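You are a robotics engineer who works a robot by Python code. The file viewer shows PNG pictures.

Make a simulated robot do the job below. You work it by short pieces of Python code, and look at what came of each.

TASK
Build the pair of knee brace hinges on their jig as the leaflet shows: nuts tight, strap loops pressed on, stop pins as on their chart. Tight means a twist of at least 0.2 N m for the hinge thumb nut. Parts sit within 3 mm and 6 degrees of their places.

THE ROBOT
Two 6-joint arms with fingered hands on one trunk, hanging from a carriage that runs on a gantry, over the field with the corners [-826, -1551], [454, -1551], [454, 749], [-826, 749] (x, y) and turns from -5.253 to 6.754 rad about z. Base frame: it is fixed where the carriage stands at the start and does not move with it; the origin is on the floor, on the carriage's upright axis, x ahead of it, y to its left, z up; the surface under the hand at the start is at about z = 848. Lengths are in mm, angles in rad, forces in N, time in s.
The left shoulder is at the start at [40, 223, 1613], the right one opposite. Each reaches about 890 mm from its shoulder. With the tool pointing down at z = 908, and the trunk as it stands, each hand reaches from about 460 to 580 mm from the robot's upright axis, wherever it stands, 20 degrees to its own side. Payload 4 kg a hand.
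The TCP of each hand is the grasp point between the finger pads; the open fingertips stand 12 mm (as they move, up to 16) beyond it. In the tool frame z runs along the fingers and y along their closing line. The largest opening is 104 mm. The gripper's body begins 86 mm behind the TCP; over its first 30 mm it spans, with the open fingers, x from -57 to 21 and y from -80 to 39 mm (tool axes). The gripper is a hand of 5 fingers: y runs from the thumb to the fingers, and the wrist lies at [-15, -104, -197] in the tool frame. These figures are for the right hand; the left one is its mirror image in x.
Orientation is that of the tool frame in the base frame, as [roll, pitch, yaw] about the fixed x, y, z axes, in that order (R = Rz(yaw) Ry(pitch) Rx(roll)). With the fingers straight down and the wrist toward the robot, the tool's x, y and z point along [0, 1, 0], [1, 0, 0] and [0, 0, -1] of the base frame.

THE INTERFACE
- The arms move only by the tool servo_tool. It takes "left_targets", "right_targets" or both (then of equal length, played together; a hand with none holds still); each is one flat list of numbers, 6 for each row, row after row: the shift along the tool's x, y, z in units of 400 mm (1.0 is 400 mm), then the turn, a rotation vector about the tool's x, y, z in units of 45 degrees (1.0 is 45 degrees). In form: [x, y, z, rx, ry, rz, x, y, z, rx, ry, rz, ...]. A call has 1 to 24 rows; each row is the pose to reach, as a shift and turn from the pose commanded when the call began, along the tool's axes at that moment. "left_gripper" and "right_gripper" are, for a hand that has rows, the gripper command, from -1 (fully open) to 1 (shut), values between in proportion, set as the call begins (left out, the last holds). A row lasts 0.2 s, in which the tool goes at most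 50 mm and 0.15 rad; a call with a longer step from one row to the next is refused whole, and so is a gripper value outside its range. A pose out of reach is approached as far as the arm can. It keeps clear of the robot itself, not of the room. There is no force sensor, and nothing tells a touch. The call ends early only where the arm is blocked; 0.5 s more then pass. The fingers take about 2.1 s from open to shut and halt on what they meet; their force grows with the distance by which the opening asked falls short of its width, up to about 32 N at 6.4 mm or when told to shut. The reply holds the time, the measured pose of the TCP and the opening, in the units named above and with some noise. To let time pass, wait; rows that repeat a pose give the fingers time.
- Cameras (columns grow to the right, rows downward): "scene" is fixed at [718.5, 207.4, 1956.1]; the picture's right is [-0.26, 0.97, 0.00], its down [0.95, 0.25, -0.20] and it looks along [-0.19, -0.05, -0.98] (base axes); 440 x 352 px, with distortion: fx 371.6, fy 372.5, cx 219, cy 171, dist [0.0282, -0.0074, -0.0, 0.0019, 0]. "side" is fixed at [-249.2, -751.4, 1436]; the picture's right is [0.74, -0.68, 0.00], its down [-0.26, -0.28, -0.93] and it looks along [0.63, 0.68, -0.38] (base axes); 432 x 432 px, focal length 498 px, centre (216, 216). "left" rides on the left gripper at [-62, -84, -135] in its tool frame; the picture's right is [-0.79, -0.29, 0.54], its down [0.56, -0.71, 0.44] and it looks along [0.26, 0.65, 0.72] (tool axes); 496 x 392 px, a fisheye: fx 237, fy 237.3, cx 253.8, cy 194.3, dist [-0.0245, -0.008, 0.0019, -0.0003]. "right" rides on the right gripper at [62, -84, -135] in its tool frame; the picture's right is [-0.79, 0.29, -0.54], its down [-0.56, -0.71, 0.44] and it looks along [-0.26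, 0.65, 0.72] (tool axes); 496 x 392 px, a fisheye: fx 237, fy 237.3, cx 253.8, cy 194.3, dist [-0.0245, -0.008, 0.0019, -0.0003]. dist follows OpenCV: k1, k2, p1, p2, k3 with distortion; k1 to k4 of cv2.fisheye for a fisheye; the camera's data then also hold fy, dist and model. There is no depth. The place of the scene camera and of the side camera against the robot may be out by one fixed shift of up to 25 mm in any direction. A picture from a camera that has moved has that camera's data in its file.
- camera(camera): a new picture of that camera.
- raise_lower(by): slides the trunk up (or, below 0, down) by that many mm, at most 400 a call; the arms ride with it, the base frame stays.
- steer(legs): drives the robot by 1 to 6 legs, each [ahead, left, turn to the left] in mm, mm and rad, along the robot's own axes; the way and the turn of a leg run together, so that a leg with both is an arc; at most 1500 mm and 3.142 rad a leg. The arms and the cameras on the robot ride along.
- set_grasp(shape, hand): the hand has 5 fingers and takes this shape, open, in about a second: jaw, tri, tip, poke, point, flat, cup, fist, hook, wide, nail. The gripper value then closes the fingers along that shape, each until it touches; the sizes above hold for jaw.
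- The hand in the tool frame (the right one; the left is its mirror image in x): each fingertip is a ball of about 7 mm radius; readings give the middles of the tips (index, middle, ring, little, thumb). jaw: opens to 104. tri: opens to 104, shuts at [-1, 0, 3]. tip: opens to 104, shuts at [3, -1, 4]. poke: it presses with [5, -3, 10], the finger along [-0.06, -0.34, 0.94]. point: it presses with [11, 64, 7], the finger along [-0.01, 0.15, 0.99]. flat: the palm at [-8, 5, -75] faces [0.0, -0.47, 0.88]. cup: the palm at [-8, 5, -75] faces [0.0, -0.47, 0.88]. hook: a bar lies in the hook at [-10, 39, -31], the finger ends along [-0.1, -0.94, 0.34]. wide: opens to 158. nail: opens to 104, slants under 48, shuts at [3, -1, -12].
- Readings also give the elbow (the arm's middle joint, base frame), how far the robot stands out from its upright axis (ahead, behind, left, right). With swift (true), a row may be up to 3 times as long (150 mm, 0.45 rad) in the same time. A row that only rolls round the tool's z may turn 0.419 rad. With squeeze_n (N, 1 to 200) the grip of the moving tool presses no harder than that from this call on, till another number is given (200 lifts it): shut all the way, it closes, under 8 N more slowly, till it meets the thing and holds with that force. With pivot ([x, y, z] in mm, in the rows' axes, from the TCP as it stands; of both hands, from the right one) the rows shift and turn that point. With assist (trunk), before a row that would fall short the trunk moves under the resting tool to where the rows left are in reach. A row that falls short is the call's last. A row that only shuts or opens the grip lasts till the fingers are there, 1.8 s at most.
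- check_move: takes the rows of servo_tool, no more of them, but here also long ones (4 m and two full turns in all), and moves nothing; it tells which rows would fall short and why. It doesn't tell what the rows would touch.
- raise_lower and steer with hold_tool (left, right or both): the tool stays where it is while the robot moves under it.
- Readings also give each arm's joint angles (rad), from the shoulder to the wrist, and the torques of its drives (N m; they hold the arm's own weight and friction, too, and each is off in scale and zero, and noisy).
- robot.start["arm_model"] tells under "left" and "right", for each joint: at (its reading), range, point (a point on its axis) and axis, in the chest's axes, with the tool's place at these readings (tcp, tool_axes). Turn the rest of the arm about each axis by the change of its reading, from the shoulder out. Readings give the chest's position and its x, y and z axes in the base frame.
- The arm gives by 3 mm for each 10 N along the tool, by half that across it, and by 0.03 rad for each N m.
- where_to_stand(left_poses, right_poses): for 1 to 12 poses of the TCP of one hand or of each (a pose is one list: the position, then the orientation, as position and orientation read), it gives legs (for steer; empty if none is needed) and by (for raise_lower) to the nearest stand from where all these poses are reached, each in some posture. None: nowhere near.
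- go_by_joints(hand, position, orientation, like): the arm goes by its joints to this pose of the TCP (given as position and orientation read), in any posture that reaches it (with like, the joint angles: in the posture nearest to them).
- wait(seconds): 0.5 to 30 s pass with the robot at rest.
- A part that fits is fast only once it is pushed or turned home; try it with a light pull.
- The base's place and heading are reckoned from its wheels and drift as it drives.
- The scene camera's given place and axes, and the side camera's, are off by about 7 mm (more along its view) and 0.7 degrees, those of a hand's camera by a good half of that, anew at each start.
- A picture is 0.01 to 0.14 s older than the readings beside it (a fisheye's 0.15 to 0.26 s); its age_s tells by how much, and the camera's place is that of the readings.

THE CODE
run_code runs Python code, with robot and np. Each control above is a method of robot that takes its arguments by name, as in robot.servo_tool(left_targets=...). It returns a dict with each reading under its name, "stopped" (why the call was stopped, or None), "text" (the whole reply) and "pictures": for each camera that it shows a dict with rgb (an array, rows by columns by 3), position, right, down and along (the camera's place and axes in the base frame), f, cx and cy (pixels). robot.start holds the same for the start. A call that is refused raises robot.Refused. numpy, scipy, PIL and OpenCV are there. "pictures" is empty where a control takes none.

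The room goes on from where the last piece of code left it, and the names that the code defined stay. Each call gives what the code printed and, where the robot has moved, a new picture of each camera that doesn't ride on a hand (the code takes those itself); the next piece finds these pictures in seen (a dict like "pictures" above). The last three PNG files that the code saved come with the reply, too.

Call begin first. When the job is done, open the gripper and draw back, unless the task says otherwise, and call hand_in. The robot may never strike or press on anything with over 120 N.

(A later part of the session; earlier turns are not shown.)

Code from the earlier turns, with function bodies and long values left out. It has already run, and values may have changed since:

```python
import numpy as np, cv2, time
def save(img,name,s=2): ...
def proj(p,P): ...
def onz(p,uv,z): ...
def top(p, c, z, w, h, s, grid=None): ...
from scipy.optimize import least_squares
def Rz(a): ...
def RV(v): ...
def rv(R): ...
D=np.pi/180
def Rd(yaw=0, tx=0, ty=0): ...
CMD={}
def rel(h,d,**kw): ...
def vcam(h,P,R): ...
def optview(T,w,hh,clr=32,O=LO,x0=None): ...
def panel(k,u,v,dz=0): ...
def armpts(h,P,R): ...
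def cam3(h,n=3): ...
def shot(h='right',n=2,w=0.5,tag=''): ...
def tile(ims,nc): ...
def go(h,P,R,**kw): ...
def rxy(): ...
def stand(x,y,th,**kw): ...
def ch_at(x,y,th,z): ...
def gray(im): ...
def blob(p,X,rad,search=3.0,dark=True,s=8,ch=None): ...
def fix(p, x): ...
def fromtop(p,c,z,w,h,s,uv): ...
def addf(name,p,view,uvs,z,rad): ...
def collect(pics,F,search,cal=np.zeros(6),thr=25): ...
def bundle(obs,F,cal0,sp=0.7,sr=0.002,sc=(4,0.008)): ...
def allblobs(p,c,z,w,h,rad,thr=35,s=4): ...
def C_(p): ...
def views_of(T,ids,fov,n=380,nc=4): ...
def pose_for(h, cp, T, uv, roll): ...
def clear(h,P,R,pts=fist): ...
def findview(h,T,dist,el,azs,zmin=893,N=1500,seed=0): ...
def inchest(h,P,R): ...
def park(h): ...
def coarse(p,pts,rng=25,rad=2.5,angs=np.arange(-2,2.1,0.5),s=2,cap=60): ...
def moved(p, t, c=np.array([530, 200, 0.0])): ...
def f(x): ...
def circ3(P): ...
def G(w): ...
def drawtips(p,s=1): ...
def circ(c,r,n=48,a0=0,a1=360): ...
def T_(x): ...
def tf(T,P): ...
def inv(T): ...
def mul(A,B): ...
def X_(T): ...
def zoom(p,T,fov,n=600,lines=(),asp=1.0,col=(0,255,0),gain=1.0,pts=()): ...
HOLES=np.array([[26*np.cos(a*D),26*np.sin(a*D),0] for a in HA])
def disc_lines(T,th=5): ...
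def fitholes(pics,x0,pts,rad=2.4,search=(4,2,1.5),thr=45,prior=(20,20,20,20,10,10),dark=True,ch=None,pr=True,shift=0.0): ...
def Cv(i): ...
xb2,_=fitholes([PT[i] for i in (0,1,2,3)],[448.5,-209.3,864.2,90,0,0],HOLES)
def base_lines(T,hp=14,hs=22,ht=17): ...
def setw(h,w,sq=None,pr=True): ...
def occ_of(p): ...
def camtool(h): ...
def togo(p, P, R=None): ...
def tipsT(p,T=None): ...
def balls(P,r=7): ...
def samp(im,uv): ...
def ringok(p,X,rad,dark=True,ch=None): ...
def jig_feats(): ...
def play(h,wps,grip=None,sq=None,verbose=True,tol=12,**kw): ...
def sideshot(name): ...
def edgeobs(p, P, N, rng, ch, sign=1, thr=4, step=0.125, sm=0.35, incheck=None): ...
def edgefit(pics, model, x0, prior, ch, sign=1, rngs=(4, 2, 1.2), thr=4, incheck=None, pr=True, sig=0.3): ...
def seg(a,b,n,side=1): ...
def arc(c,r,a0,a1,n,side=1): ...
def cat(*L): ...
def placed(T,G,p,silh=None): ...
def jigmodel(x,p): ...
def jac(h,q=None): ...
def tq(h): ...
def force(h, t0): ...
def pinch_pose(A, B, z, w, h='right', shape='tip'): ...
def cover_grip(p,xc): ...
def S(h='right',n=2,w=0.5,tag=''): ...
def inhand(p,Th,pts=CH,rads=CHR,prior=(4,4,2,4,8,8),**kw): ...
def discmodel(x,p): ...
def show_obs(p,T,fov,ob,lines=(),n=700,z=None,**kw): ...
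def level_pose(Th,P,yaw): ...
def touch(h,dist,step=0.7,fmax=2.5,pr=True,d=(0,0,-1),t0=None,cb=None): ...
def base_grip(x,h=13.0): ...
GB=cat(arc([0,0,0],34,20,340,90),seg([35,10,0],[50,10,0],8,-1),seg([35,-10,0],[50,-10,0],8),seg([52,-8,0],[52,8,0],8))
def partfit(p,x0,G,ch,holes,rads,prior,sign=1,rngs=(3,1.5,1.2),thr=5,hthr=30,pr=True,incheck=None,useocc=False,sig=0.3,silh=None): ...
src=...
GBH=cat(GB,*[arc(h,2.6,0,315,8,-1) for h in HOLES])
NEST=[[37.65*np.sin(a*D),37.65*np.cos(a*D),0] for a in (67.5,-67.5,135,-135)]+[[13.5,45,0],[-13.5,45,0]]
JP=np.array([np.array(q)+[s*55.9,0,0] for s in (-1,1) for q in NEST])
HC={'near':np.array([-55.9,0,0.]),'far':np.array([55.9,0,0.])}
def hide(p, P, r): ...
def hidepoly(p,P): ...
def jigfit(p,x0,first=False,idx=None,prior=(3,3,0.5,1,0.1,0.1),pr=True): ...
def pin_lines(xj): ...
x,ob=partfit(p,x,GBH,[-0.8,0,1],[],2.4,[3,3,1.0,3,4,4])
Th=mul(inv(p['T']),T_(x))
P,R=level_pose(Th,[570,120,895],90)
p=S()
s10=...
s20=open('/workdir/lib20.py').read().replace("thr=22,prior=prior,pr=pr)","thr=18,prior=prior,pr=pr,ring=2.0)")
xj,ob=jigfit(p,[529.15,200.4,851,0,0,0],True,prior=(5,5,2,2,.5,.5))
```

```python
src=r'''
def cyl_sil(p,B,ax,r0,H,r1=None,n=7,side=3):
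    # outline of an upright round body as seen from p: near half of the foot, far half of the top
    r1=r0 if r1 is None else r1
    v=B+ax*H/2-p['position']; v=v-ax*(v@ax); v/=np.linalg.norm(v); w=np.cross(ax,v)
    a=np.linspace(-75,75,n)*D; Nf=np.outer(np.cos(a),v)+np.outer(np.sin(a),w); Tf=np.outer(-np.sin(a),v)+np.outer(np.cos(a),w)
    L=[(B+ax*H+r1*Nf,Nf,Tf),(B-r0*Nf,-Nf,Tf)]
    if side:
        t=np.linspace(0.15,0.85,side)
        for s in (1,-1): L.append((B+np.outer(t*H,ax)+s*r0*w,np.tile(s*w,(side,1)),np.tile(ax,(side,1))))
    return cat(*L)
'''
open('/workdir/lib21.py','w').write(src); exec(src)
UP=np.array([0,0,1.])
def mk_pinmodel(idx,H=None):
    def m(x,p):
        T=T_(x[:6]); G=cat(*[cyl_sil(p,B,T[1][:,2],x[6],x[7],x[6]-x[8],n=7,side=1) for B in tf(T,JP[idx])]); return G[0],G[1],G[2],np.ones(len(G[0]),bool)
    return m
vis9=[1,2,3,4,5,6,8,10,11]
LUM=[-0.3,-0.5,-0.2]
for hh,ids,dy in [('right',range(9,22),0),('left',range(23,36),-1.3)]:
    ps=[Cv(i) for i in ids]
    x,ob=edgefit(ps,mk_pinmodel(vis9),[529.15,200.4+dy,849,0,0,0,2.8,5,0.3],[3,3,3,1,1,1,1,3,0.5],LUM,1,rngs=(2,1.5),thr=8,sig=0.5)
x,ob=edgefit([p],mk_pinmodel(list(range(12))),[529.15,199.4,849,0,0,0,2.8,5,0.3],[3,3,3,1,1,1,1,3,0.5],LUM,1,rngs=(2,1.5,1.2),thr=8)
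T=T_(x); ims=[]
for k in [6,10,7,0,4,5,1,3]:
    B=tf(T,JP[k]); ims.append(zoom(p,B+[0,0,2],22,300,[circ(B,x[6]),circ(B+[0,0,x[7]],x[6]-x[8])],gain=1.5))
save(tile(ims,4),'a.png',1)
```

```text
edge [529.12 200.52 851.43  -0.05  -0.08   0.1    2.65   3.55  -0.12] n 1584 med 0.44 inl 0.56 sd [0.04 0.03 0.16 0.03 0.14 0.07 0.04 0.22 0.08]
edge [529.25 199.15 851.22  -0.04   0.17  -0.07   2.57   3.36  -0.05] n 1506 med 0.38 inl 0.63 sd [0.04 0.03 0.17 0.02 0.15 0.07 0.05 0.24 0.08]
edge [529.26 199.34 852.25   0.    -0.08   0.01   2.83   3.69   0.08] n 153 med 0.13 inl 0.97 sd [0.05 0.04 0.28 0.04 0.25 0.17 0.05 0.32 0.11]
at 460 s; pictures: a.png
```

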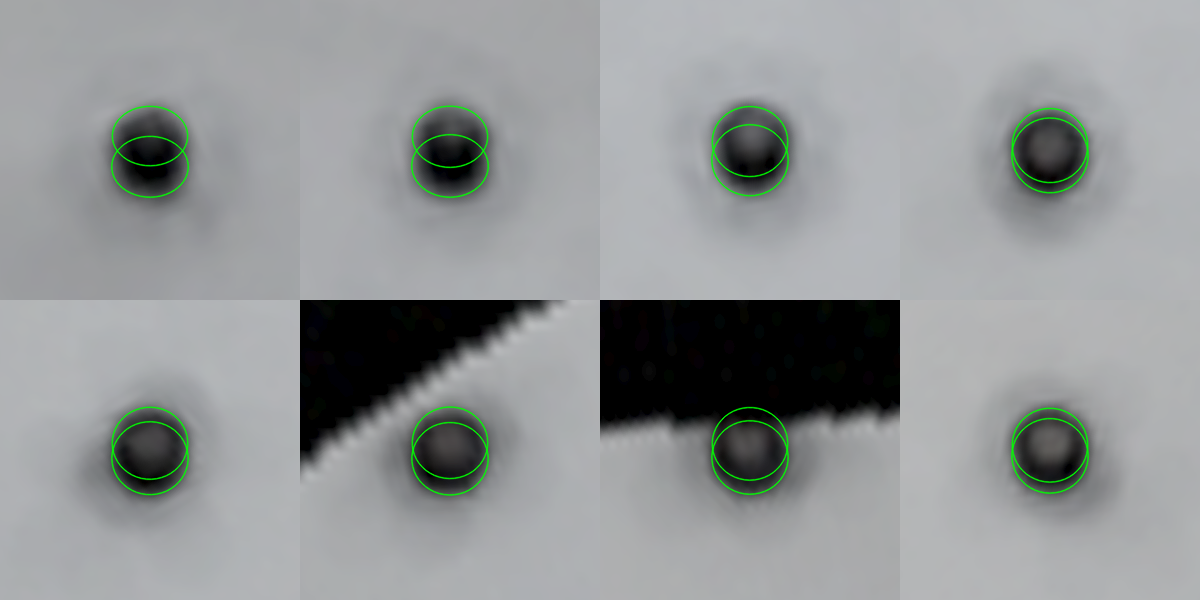

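```python
src=r'''
UP=np.array([0,0,1.]); LUM=[-0.3,-0.5,-0.2]
def jigfit(p,x0,first=False,idx=None,prior=(3,3,0.7,1),pr=True):
    x0=np.array(x0,float); idx=list(range(12)) if idx is None else idx
    if first:
        P=tf(T_(x0),JP); u=proj(p,P).round().astype(int); ok=[0<a<495 and 0<b<391 and not p['occ'][b,a] for a,b in u]
        Xn,b=coarse(p,P[ok],rng=14); c=P[ok].mean(0); x0[:3]=Rz(b[3]*D)@(x0[:3]-c)+c+[b[1],b[2],0]; x0[3]+=b[3]
    def m(x,p):
        T=T_([*x,0,0]); G=cat(*[cyl_sil(p,B,UP,2.75,3.6,2.75,n=7,side=1) for B in tf(T,JP[idx])]); return G[0],G[1],G[2],np.ones(len(G[0]),bool)
    x,ob=edgefit([p],m,[x0[0],x0[1],851.4,x0[3]],prior,LUM,1,rngs=(2.2,1.5,1.0),thr=8,pr=pr)
    return np.r_[x,0,0],ob[0]
def disc_hide(p,T,m=3,th=6):
    for dz in (0,-th): hidepoly(p,tf(T,np.r_[circ([0,0,dz],34+m,40,20,340),[[52+m,-10-m,dz],[52+m,10+m,dz]]]))
def nestT(xj,which,z):
    # pose of a disc whose top is z above the jig's surface
    T=T_(xj); return (tf(T,HC[which]+[0,0,z-1.1]),T[1]@Rz(90*D))
def err(Ta,Tb):
    # Ta relative to Tb, in world axes
    return np.r_[Ta[0]-Tb[0],rv(Ta[1]@Tb[1].T)/D]
def aim(p,Th,Tt,**kw):
    Tw=mul(Tt,inv(Th)); c=p['cmd']; return c[0]+(Tw[0]-p['T'][0]),Tw[1]@p['T'][1].T@c[1]
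'''
open('/workdir/lib22.py','w').write(src); exec(src)
xj,ob=jigfit(p,xj)
Pc,Rc=aim(p,Th,nestT(xj,'far',6+9)); go('right',Pc+[0,0,25],Rc,step=20,verbose=False); go('right',Pc,Rc,step=8)
p=S(n=3); x,ob1=partfit(p,X_(mul(p['T'],Th)),GBH,LUM,[],2.4,[1,1,.5,1,1,1],sign=0,rngs=(1.5,1.2)); print(mul(inv(p['T']),T_(x))[0],Th[0])
disc_hide(p,mul(p['T'],Th)); xj,ob=jigfit(p,xj); print(err(mul(p['T'],Th),nestT(xj,'far',6)))
save(show_obs(p,nestT(xj,'far',0)[0]+[-20,10,0],170,ob,base_lines(mul(p['T'],Th),12,21,16)+pin_lines(xj),1000,gain=1.2),'a.png',1)
```

```text
edge [529.27 199.34 852.13  -0.  ] n 153 med 0.15 inl 0.97 sd [0.05 0.04 0.13 0.04]
right at [581.8 199.2 879.6] dev [-1.18 -1.39  0.74] rotdev(deg) [0.06 0.   0.  ] w 0.0 t 463.2
part [586.15 198.66 866.18  90.85   1.2   -0.47] edges 107 inl 0.96 holes [] hres 0.00 sd [0.1  0.09 0.17 0.14 0.28 0.23]
[-0.67  2.53 13.37] [-0.84  2.66 13.22]
edge [530.05 200.32 852.65   0.03] n 88 med 0.18 inl 0.97 sd [0.06 0.06 0.18 0.06]
[ 0.31 -1.88  8.79  0.14 -0.04 -0.05]
at 464 s; pictures: scene, side, a.png
```

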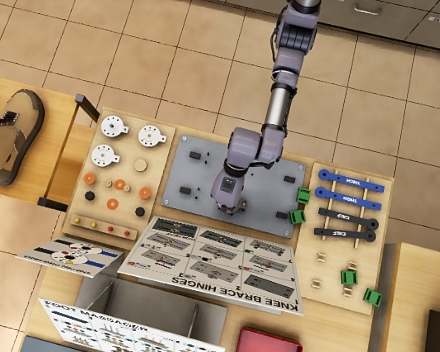

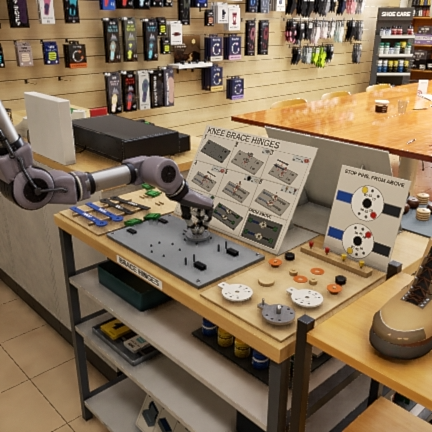

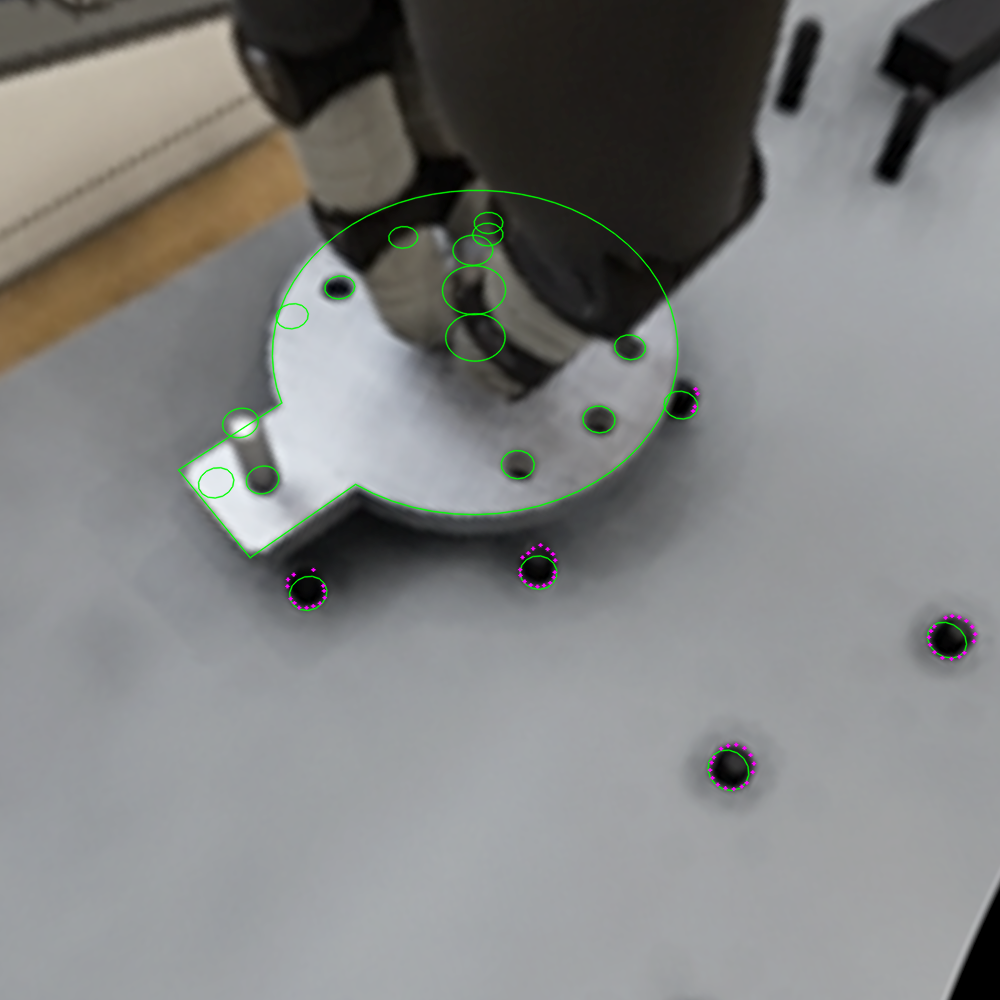

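```python
def avgT(A,B,w=0.5): return (A[0]*(1-w)+B[0]*w,RV(w*rv(B[1]@A[1].T))@A[1])
Th=avgT(Th,mul(inv(p['T']),T_(x)))
Pc,Rc=aim(p,Th,nestT(xj,'far',6+7)); go('right',Pc,Rc)
p=S(n=3); disc_hide(p,mul(p['T'],Th)); xj,ob=jigfit(p,xj); e=err(mul(p['T'],Th),nestT(xj,'far',6)); print(e)
rel('right',[-e[0],-e[1],0],verbose=False)
touch('right',e[2]+2,0.8,3.0)
p=S(n=3); x,ob1=partfit(p,X_(mul(p['T'],Th)),GBH,LUM,[],2.4,[2,2,1,2,3,3],sign=0,rngs=(2,1.2)); disc_hide(p,T_(x),1,0); xj,ob=jigfit(p,xj); print(err(T_(x),nestT(xj,'far',6)))
save(zoom(p,x[:3],130,900,base_lines(T_(x),12,21,16),gain=1.2),'a.png',1)
```

```text
right at [582.2 201.9 877.4] dev [-0.59 -0.65  0.24] rotdev(deg) [ 0.13  0.09 -0.08] w 0.0 t 464.4
edge [529.85 200.68 851.6    0.11] n 82 med 0.17 inl 0.99 sd [0.07 0.07 0.18 0.07]
[ 0.14  0.74  7.66 -0.01  0.13 -0.14]
touch 876.4:-1.1 875.6:-1.7 874.8:-1.8 874.0:-1.4 873.2:-0.8 872.4:-1.2 871.6:-1.0 870.8:-0.5 870.0:-1.8 869.2:3.5 868.4:1.1 867.6:4.9 F [-1.34  0.52  4.86] read [582.  201.9 871.4] HIT
part [585.75 201.09 857.04  90.27   0.18   0.12] edges 111 inl 0.92 holes [] hres 0.00 sd [0.11 0.1  0.18 0.15 0.3  0.24]
edge [529.49 200.4  851.99   0.05] n 101 med 0.16 inl 0.96 sd [0.06 0.06 0.13 0.05]
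[0.36 0.65 0.15 0.18 0.12 0.22]
at 471 s; pictures: scene, side, a.png
```

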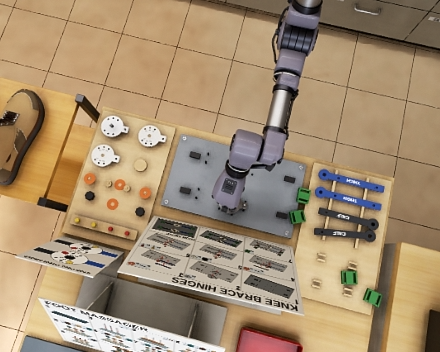

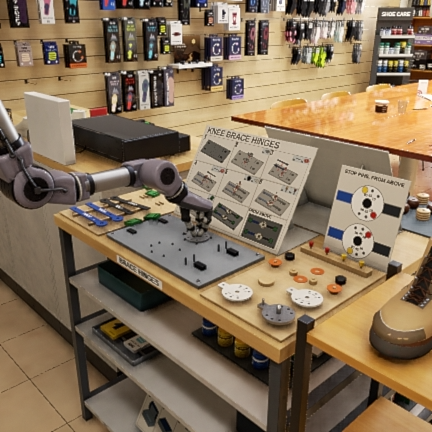

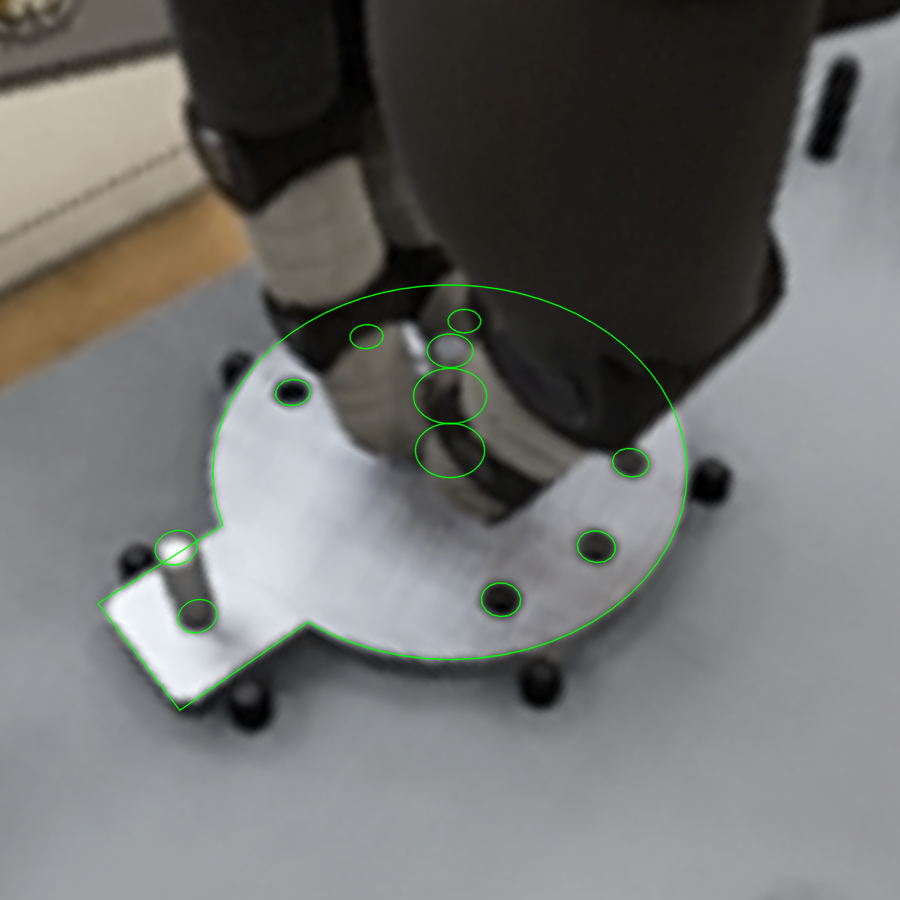

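```python
rel('right',[0,0,1.5],verbose=False); setw('right',30); rel('right',[0,0,25],step=8,verbose=False); go('right',[560,150,915],Rd(0),verbose=False)
p=S(n=3); x,_=fitholes([p],[x[0],x[1],857,90,0,0],HOLES,prior=(3,3,1,2,1,1)); disc_hide(p,T_(x),1,0); xj,ob=jigfit(p,xj); print(err(T_(x),nestT(xj,'far',6)))
a=zoom(p,x[:3],130,700,base_lines(T_(x),12,21,16))
go('right',[480,150,935],Rd(0),verbose=False); stand(0,100,0)
go('right',[448,-222,915],Rd(0)); p=S(); Xn,b=coarse(p,tf(T_(xb2),HOLES),rng=12,cap=120); print(b)
xb,_=fitholes([p],[xb2[0]+b[1],xb2[1]+b[2],864,90+b[3],0,0],HOLES,prior=(3,3,0.7,2,.2,.2))
Rg=Rd(xb[3]-90); Pc,Rc=togo(p,base_grip(xb,14),Rg); go('right',Pc+[0,0,15],Rc,step=10); p=S(); xb,_=fitholes([p],xb,HOLES,prior=(3,3,0.5,2,.2,.2))
Pc2,Rc=togo(p,base_grip(xb,14),Rg); print(Pc,Pc2)
save(tile([a,zoom(p,xb[:3],130,700,base_lines(T_(xb),12,21,16)+balls(tipsT(p)[[0,1,4]]-[0,0,15]))],2),'a.png',1)
```

```text
right w 32.8 idx [ 6.9 21.4  3.1] mid [-9.6 22.2  4.2] thumb [  0.2 -28.    3.5]
fit [584.5  200.56 859.37  94.87   3.46   0.73] n 6 rms 0.11 sd [0.47 0.09 0.91 0.17 0.57 0.63]
edge [528.5  200.43 851.97   0.09] n 151 med 0.13 inl 0.97 sd [0.05 0.05 0.15 0.04]
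[0.1  0.05 2.5  3.49 0.59 4.79]
drive None [-1.7, 102.3, -0.001] [-0.7, 108.6, 1423.4]
right at [ 447.9 -222.7  914.2] dev [-0.1 -0.7 -0.8] rotdev(deg) [ 0.17 -0.21 -0.16] w 30.9 t 480.9
(np.float32(578.7324), np.float64(1.5), np.float64(0.0), np.float64(-0.5))
fit [ 449.33 -209.27  864.89   89.83   -0.13   -0.17] n 6 rms 0.14 sd [0.2  0.13 0.46 0.14 0.24 0.27]
right at [ 447.6 -207.7  894. ] dev [-0.86  0.31 -1.06] rotdev(deg) [ 0.17 -0.21 -0.04] w 30.9 t 482.4
fit [ 447.9  -208.69  864.91   89.98   -0.05   -0.23] n 4 rms 0.16 sd [0.19 0.14 0.35 0.14 0.21 0.19]
[ 448.46 -208.01  880.06] [ 448.   -208.77  879.82]
at 483 s; pictures: scene, side, a.png
```

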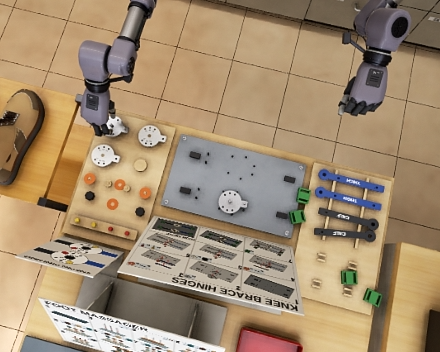

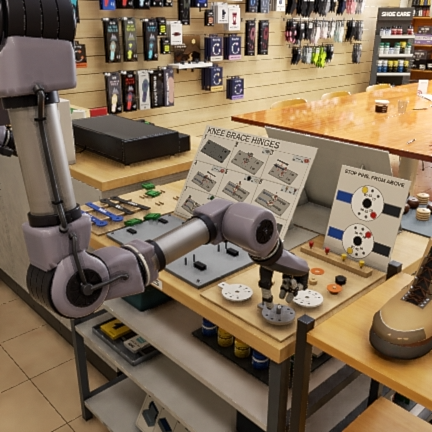

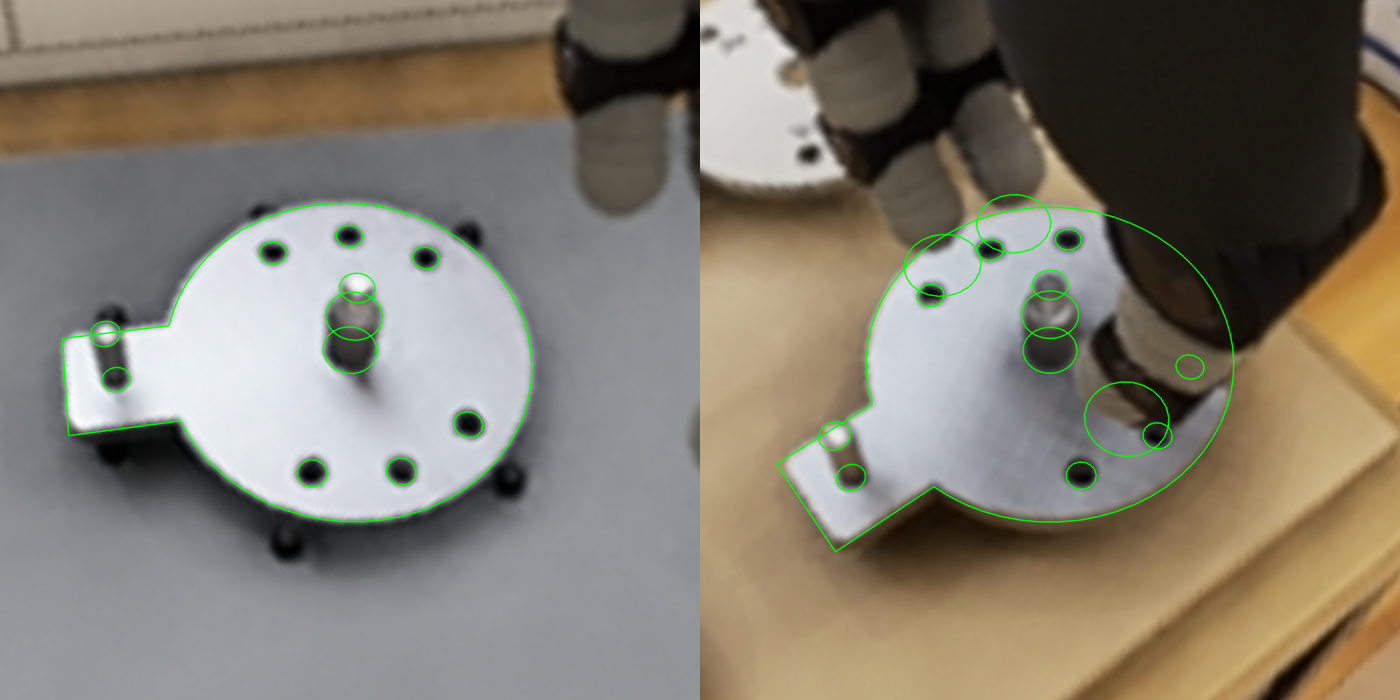

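```python
Pg=(Pc+2*Pc2)/3
setw('right',22); go('right',[Pg[0],Pg[1],883],Rg,step=5); touch('right',7,0.7,2.5)
rel('right',[0,0,1.8],verbose=False); p=S(); xb_,ob=partfit(p,xb,GBH,[-0.8,0,1],[],2.4,[2,2,0.7,1,.3,.3])
setw('right',0,sq=8); p=S(); Th=mul(inv(p['T']),T_(xb_)); print(Th[0])
rel('right',[0,0,12],step=4); rel('right',[0,0,20],step=10); go('right',[560,-125,915],Rd(0),step=20)
p=S(n=3); x,ob=partfit(p,X_(mul(p['T'],Th)),GBH,[-0.8,0,1],[],2.4,[3,3,1.0,3,4,4]); Th=mul(inv(p['T']),T_(x)); print(Th[0],p['tips'][[0,1,4]])
save(show_obs(p,x[:3],120,ob,base_lines(T_(x),12,21,16),700,gain=1.2),'a.png',1)
```

```text
right w 22.3 idx [ 7.2 18.5  3.6] mid [-9.8 17.8  4. ] thumb [ -0.1 -19.    3. ]
right at [ 446.8 -209.   882.8] dev [-1.35 -0.49 -0.2 ] rotdev(deg) [ 0.17 -0.09  0.01] w 22.3 t 485.6
touch 882.3:1.0 881.6:1.4 880.9:-0.3 880.2:1.1 879.5:0.5 878.8:-0.0 878.1:1.4 877.4:2.3 876.7:0.6 876.0:0.8 F [-0.58  0.11  0.8 ] read [ 448.4 -208.9  878.5] 
part [ 448.82 -210.47  864.01   89.88   -0.26   -0.22] edges 79 inl 0.89 holes [] hres 0.00 sd [0.13 0.09 0.3  0.15 0.27 0.24]
right w 1.3 idx [5.7 5.  4.8] mid [-9.5  6.5  4.5] thumb [  0.1 -10.5   3. ]
[-2.86  2.41 13.57]
right at [ 447.  -207.9  889.2] dev [-1.15  0.61 -0.6 ] rotdev(deg) [ 0.17 -0.21 -0.04] w 2.4 t 495.1
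right at [ 448.6 -209.   910. ] dev [ 0.45 -0.49  0.2 ] rotdev(deg) [ 0.06 -0.21 -0.04] w 2.3 t 496.0
right at [ 559.3 -125.   915. ] dev [-0.7  0.   0. ] rotdev(deg) [ 0.17 -0.09 -0.22] w 2.3 t 497.8
part [ 559.35 -126.95  901.01   86.78    0.12    4.22] edges 96 inl 0.88 holes [] hres 0.00 sd [0.13 0.09 0.25 0.17 0.35 0.26]
[-2.93  0.79 14.36] [[ 5.7  5.   4.8]
 [-9.5  6.5  4.5]
 [-0.2 -8.6  1.9]]
at 498 s; pictures: scene, side, a.png
```

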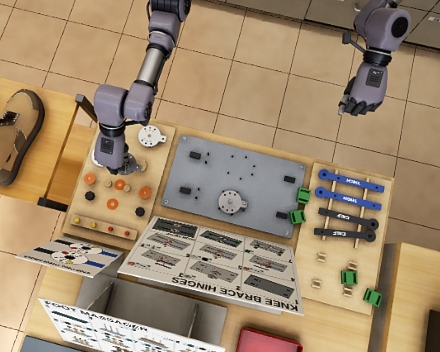

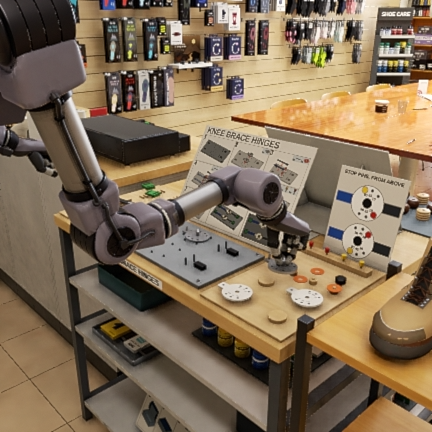

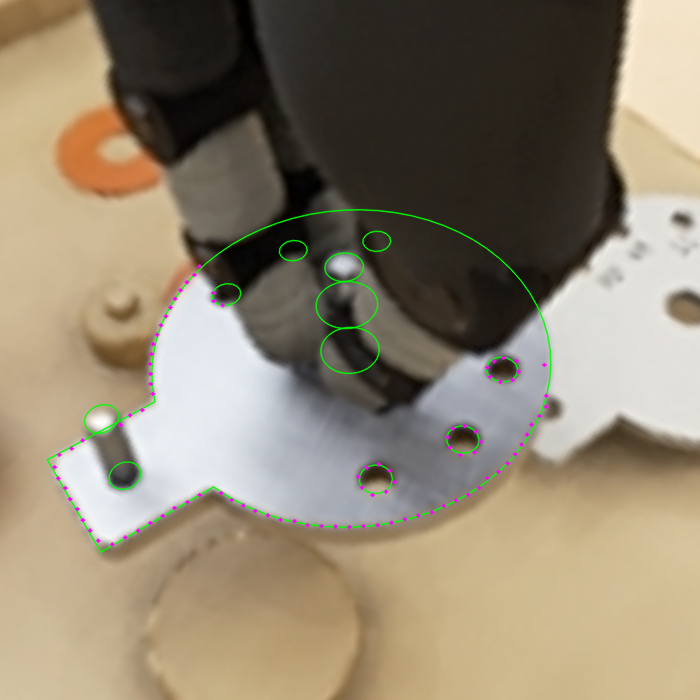

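```python
P,R=level_pose(Th,[490,-100,910],90); go('right',P,R,step=20,verbose=False)
stand(20,480,0)
P,R=level_pose(Th,[490,140,900],90); go('right',P,R,step=20)
p=S(); disc_hide(p,mul(p['T'],Th)); disc_hide(p,nestT(xj,'far',8),3,0)
xj,ob=jigfit(p,xj,True,prior=(5,5,0.7,2))
Pc,Rc=aim(p,Th,nestT(xj,'near',6+9)); go('right',Pc+[0,0,25],Rc,step=20,verbose=False); go('right',Pc,Rc,step=8)
def base_align(which,z,xj,Th):
    p=S(n=3); x,ob1=partfit(p,X_(mul(p['T'],Th)),GBH,LUM,[],2.4,[1,1,.5,1,1,1],sign=0,rngs=(1.5,1.2)); Th=avgT(Th,mul(inv(p['T']),T_(x)))
    disc_hide(p,mul(p['T'],Th)); disc_hide(p,nestT(xj,'far',8),2,0); xj,ob=jigfit(p,xj); e=err(mul(p['T'],Th),nestT(xj,which,6)); print('err',e)
    return p,xj,Th,e,ob
p,xj,Th,e,ob=base_align('near',7,xj,Th); Pc,Rc=aim(p,Th,nestT(xj,'near',6+7.5)); go('right',Pc,Rc)
p,xj,Th,e,ob=base_align('near',7,xj,Th)
save(show_obs(p,nestT(xj,'near',0)[0]+[20,10,0],190,ob,base_lines(mul(p['T'],Th),12,21,16)+pin_lines(xj),1000,gain=1.2),'a.png',1)
```

```text
path right err 12.7 margin 0.00 jump 0.16 [-0.01 -0.15  0.    1.8  -0.06 -1.07 -0.11]
Traceback (most recent call last):
  File "code73", line 2, in <module>
    P,R=level_pose(Th,[490,-100,910],90); go('right',P,R,step=20,verbose=False)
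                                          ~~^^^^^^^^^^^^^^^^^^^^^^^^^^^^^^^^^^^
RuntimeError: path not ok
at 498 s; pictures: none, as the robot has not moved
```

```python
P,R=level_pose(Th,[490,-160,910],90); go('right',P,R,step=20,verbose=False)
stand(20,480,0)
P,R=level_pose(Th,[490,140,900],90); go('right',P,R,step=20)
p=S(); disc_hide(p,mul(p['T'],Th)); disc_hide(p,nestT(xj,'far',8),3,0)
xj,ob=jigfit(p,xj,True,prior=(5,5,0.7,2))
Pc,Rc=aim(p,Th,nestT(xj,'near',6+9)); go('right',Pc+[0,0,25],Rc,step=20,verbose=False); go('right',Pc,Rc,step=8)
def base_align(which,z,xj,Th):
    p=S(n=3); x,ob1=partfit(p,X_(mul(p['T'],Th)),GBH,LUM,[],2.4,[1,1,.5,1,1,1],sign=0,rngs=(1.5,1.2)); Th=avgT(Th,mul(inv(p['T']),T_(x)))
    disc_hide(p,mul(p['T'],Th)); disc_hide(p,nestT(xj,'far',8),2,0); xj,ob=jigfit(p,xj); e=err(mul(p['T'],Th),nestT(xj,which,6)); print('err',e)
    return p,xj,Th,e,ob
p,xj,Th,e,ob=base_align('near',7,xj,Th); Pc,Rc=aim(p,Th,nestT(xj,'near',6+7.5)); go('right',Pc,Rc)
p,xj,Th,e,ob=base_align('near',7,xj,Th)
save(show_obs(p,nestT(xj,'near',0)[0]+[20,10,0],190,ob,base_lines(mul(p['T'],Th),12,21,16)+pin_lines(xj),1000,gain=1.2),'a.png',1)
```

```text
drive None [20.3, 486.8, 0.009] [18.7, 483.1, 1422.0]
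right at [487.2 142.1 912.6] dev [-0.76 -0.72 -1.66] rotdev(deg) [-0.05 -0.   -0.06] w 1.7 t 504.2
edge [529.7  200.66 851.43   0.09] n 121 med 0.12 inl 0.94 sd [0.1  0.07 0.2  0.06]
right at [472.8 203.1 881.3] dev [ 0.39  0.23 -0.66] rotdev(deg) [-0.01  0.07 -0.14] w 1.7 t 506.9
part [473.53 200.33 866.99  89.42  -1.44  -0.44] edges 106 inl 0.94 holes [] hres 0.00 sd [0.11 0.09 0.18 0.16 0.3  0.28]
edge [529.21 200.87 851.48   0.08] n 59 med 0.15 inl 1.00 sd [0.14 0.1  0.22 0.07]
err [ 0.41 -0.38 10.38 -0.73 -0.21 -0.4 ]
right at [471.4 202.8 878.9] dev [-0.62 -0.27 -0.22] rotdev(deg) [-0.24  0.11 -0.02] w 1.7 t 508.0
part [473.35 200.47 864.55  90.03  -1.02  -0.24] edges 105 inl 0.93 holes [] hres 0.00 sd [0.11 0.08 0.18 0.16 0.31 0.28]
edge [529.19 200.57 851.65   0.13] n 58 med 0.12 inl 0.95 sd [0.13 0.08 0.2  0.06]
err [ 0.16  0.05  7.87 -0.62 -0.11  0.03]
at 509 s; pictures: scene, side, a.png
```

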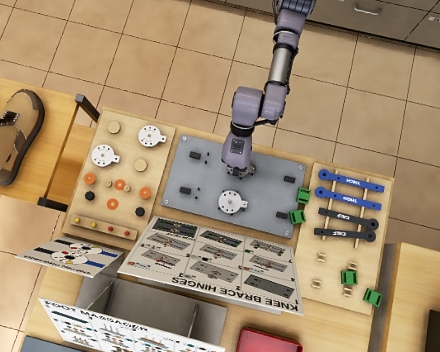

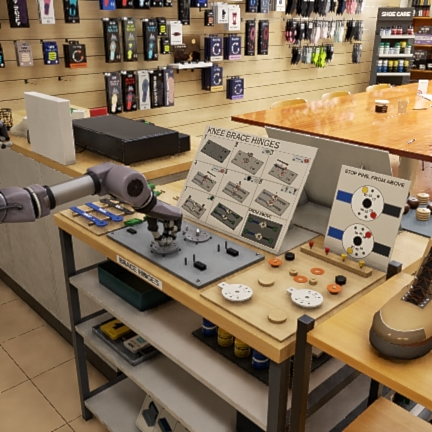

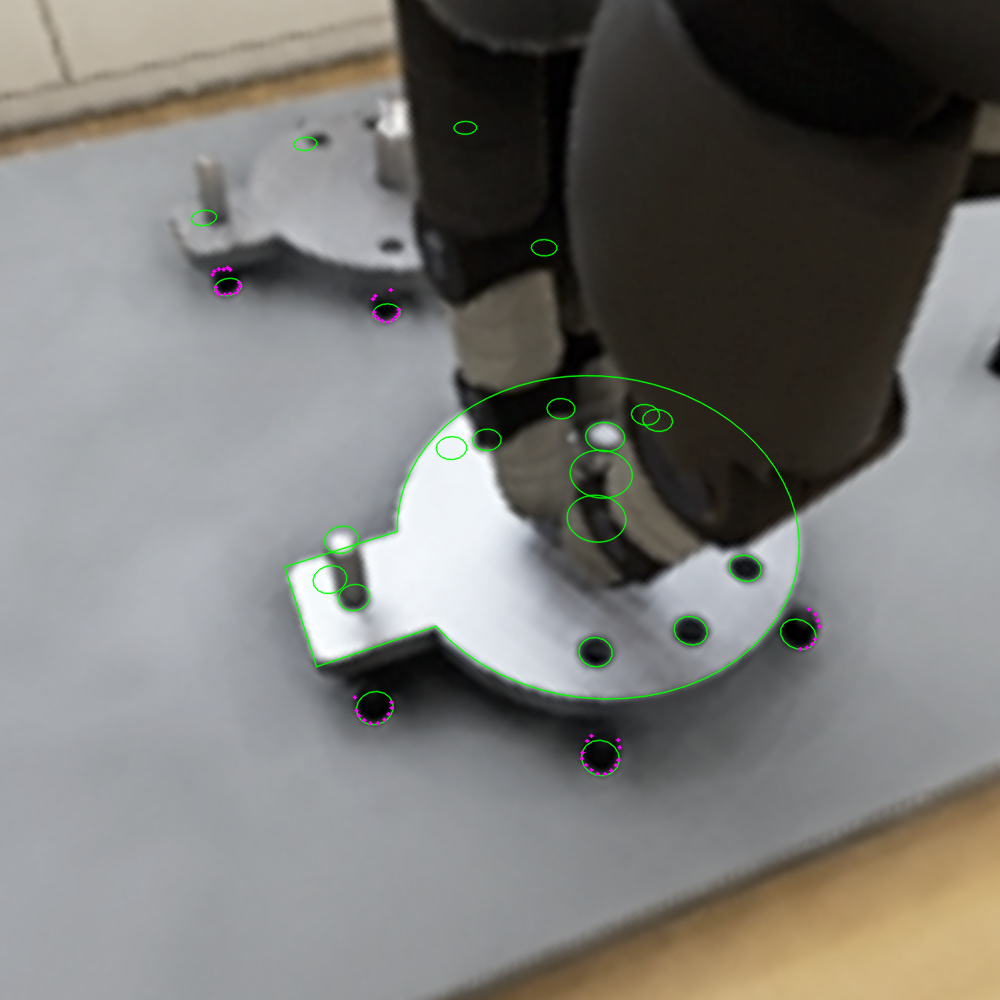

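```python
rel('right',[-e[0],-e[1],0],verbose=False); touch('right',e[2]+2,0.9,3.0)
ims=[]
def peek(tag):
    global x
    p=S(n=1); x,ob1=partfit(p,x,GBH,LUM,[],2.4,[2,2,1,2,3,3],sign=0,rngs=(2,1.2),pr=False); print(tag,x,p['tips'][[0,1,4]].ravel()); ims.append(zoom(p,x[:3],120,480,disc_lines(T_(x)))); return p
x=X_(nestT(xj,'near',6)); peek('down')
play('right',[CMD['right']],grip=1,sq=2,verbose=False); peek('sq2')
for w in [6,12,20,30]: setw('right',w,pr=False); peek('w%d'%w)
save(tile(ims,3),'a.png',1)
```

```text
touch 878.2:0.9 877.3:-0.0 876.4:0.0 875.5:-1.4 874.6:-1.5 873.7:0.2 872.8:1.3 871.9:1.9 871.0:0.5 870.1:2.9 869.2:3.5 F [ 0.16 -0.1   3.46] read [471.1 202.2 871.2] HIT
down [472.99 200.17 858.31  89.87  -0.07  -0.67] [ 5.7  4.2  4.  -9.5  6.5  4.5 -0.2 -8.6  1.9]
sq2 [472.99 200.18 858.29  89.77  -0.29  -0.58] [  6.2   4.9   3.   -9.5   6.5   4.5  -0.1 -10.3   1.9]
w6 [472.74 200.25 858.55  89.87  -0.36  -0.48] [  6.2   7.2   2.4 -10.2   8.1   4.3   0.  -11.1   2. ]
w12 [472.87 200.24 858.01  89.87  -0.54  -1.11] [  5.9   9.4   3.1  -9.6  11.8   4.2  -0.4 -15.7   1.9]
w20 [472.55 199.68 857.76  89.61  -1.29  -1.17] [  7.   17.6   3.9  -9.9  16.2   4.2   0.1 -21.3   2.5]
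w30 [473.94 199.85 857.58  89.92  -0.03  -0.15] [  7.2  22.2   4.7  -9.8  22.8   4.2   0.2 -25.3   2.6]
at 523 s; pictures: scene, side, a.png
```

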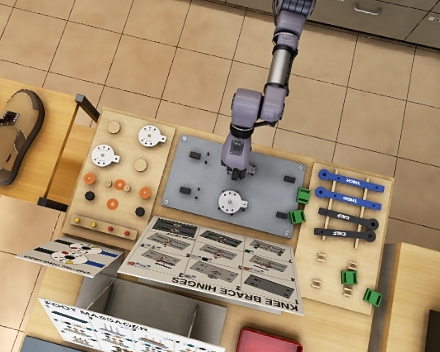

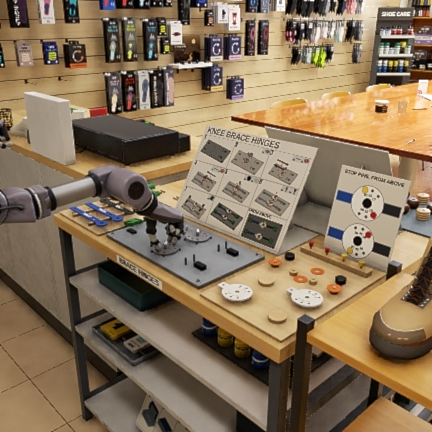

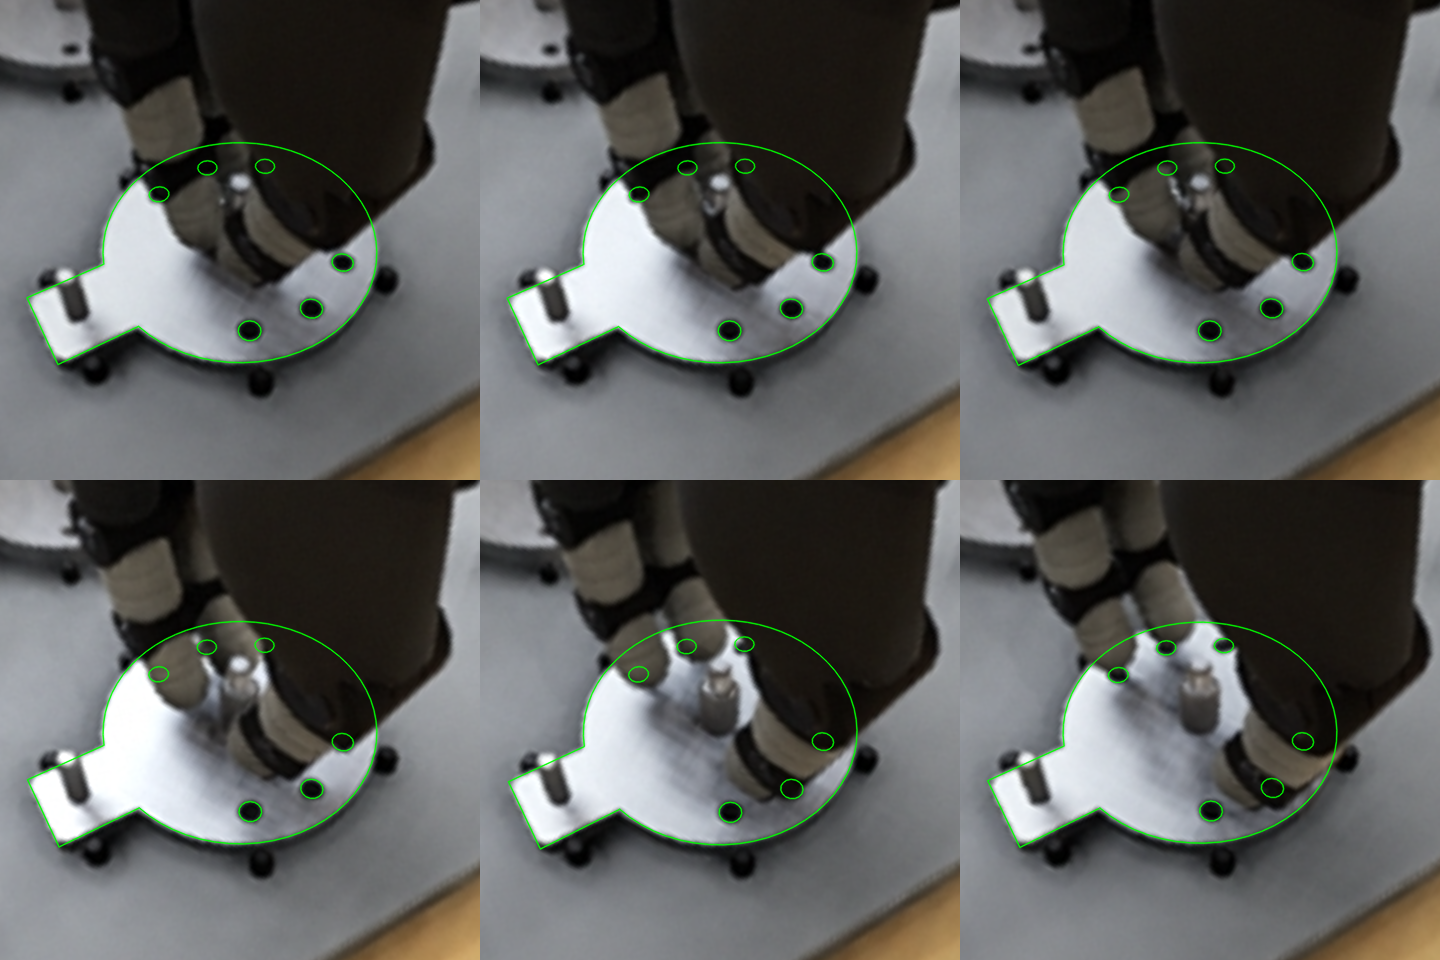

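```python
rel('right',[0,0,30],step=8,verbose=False); go('right',[590,235,905],Rd(0),verbose=False); setw('right',40,sq=200)
p=S(n=3); x,ob=partfit(p,[585,200.5,859.5,94.8,3.5,0.6],GBH,LUM,[],2.4,[2,2,1,2,2,2],sign=0)
x,_=fitholes([p],x,HOLES,prior=(1,1,1,1,1,1))
pin=tf(T_(x),[43,0,12]); print(pin)
P=pin+[-2.5-7.6-3,0,0]-Rd(0)@np.array([0,-28,2.7]); Pc,Rc=togo(p,P,Rd(0)); print(Pc)
go('right',Pc+[0,0,12],Rc,step=10,verbose=False); go('right',Pc,Rc,step=4); ims=[]
for i in range(6):
    rel('right',[1.5,0,0],verbose=False); p=S(n=1)
    x,_=fitholes([p],x,HOLES,prior=(1,1,1,3,3,1),thr=30); ims.append(zoom(p,[585,220,860],130,480,disc_lines(T_(x))))
    if x[3]<91.2 or x[4]<1.2: break
save(tile(ims,3),'a.png',1)
```

```text
right w 36.3 idx [ 8.9 27.1  3.8] mid [-9.7 27.5  4. ] thumb [ -0.4 -28.1   3.1]
part [585.07 200.41 860.12  94.97   4.41   1.68] edges 115 inl 0.97 holes [] hres 0.00 sd [0.11 0.13 0.24 0.14 0.29 0.25]
fit [584.95 200.58 860.27  94.82   4.53   1.4 ] n 2 rms 0.01 sd [0.24 0.3  0.57 0.55 0.97 0.82]
[581.67 242.34 875.7 ]
[598.16 241.5  878.49]
right at [598.  240.4 878. ] dev [-0.16 -1.1  -0.49] rotdev(deg) [ 0.17 -0.03  0.24] w 36.3 t 529.3
fit [585.16 200.61 860.15  94.6    3.47   1.98] n 3 rms 0.13 sd [0.26 0.59 0.83 0.32 0.6  1.16]
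fit [585.33 200.59 859.97  93.51   3.43   2.4 ] n 3 rms 0.12 sd [0.25 0.59 0.83 0.33 0.57 1.02]
fit [584.73 202.01 859.15  90.3    0.42   1.19] n 3 rms 0.09 sd [0.35 0.88 1.23 0.29 0.78 1.79]
at 532 s; pictures: scene, side, a.png
```

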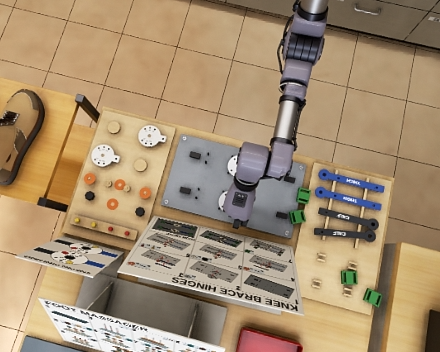

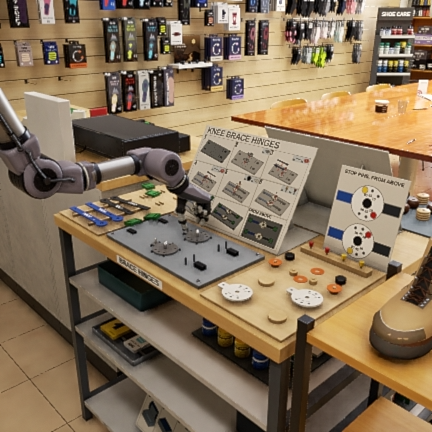

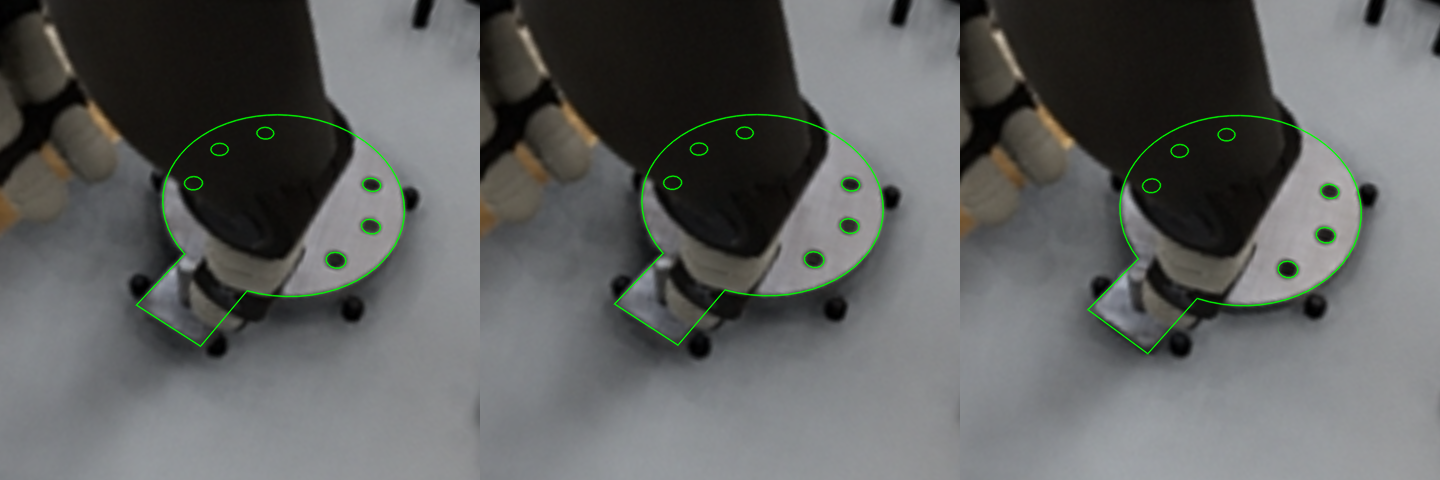

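```python
rel('right',[-4,0,0],verbose=False); rel('right',[0,0,30],step=8,verbose=False); go('right',[560,130,920],Rd(0),verbose=False)
p=S(n=3); xs={}
for w in ['far','near']:
    x,_=partfit(p,X_(nestT(xj,w,6)),GBH,LUM,[],2.4,[2,2,1,2,1,1],sign=0); xs[w]=x
for w in xs: disc_hide(p,T_(xs[w]),0.5,0)
xj,ob=jigfit(p,xj)
for w in xs: print(w,err(T_(xs[w]),nestT(xj,w,6)))
save(zoom(p,[530,205,855],200,900,sum([base_lines(T_(xs[w]),12,21,16) for w in xs],[])),'a.png',1)
go('right',[560,150,940],Rd(0),verbose=False); stand(90,190,0)
go('right',[650,-170,915],Rd(0)); pa=S(n=3)
save(top(pa,[650,-125],848,240,160,4.5,25),'b.png',1)
```

```text
part [585.56 200.4  857.41  89.88  -0.08  -0.55] edges 162 inl 0.96 holes [] hres 0.00 sd [0.15 0.05 0.3  0.14 0.25 0.26]
part [472.83 199.81 857.72  89.79  -1.23   0.3 ] edges 162 inl 0.99 holes [] hres 0.00 sd [0.06 0.05 0.17 0.09 0.43 0.63]
edge [529.24 199.89 852.02   0.08] n 128 med 0.13 inl 0.98 sd [0.06 0.05 0.16 0.04]
far [ 0.42  0.44  0.49 -0.08 -0.55 -0.2 ]
near [-0.51  0.    0.81 -1.23  0.3  -0.29]
drive None [87.0, 191.4, -0.0] [88.2, 192.8, 1423.8]
right at [ 647.8 -169.4  914.4] dev [-2.2  0.6 -0.6] rotdev(deg) [ 0.11 -0.09 -0.16] w 36.2 t 540.5
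at 541 s; pictures: scene, side, a.png, b.png
```

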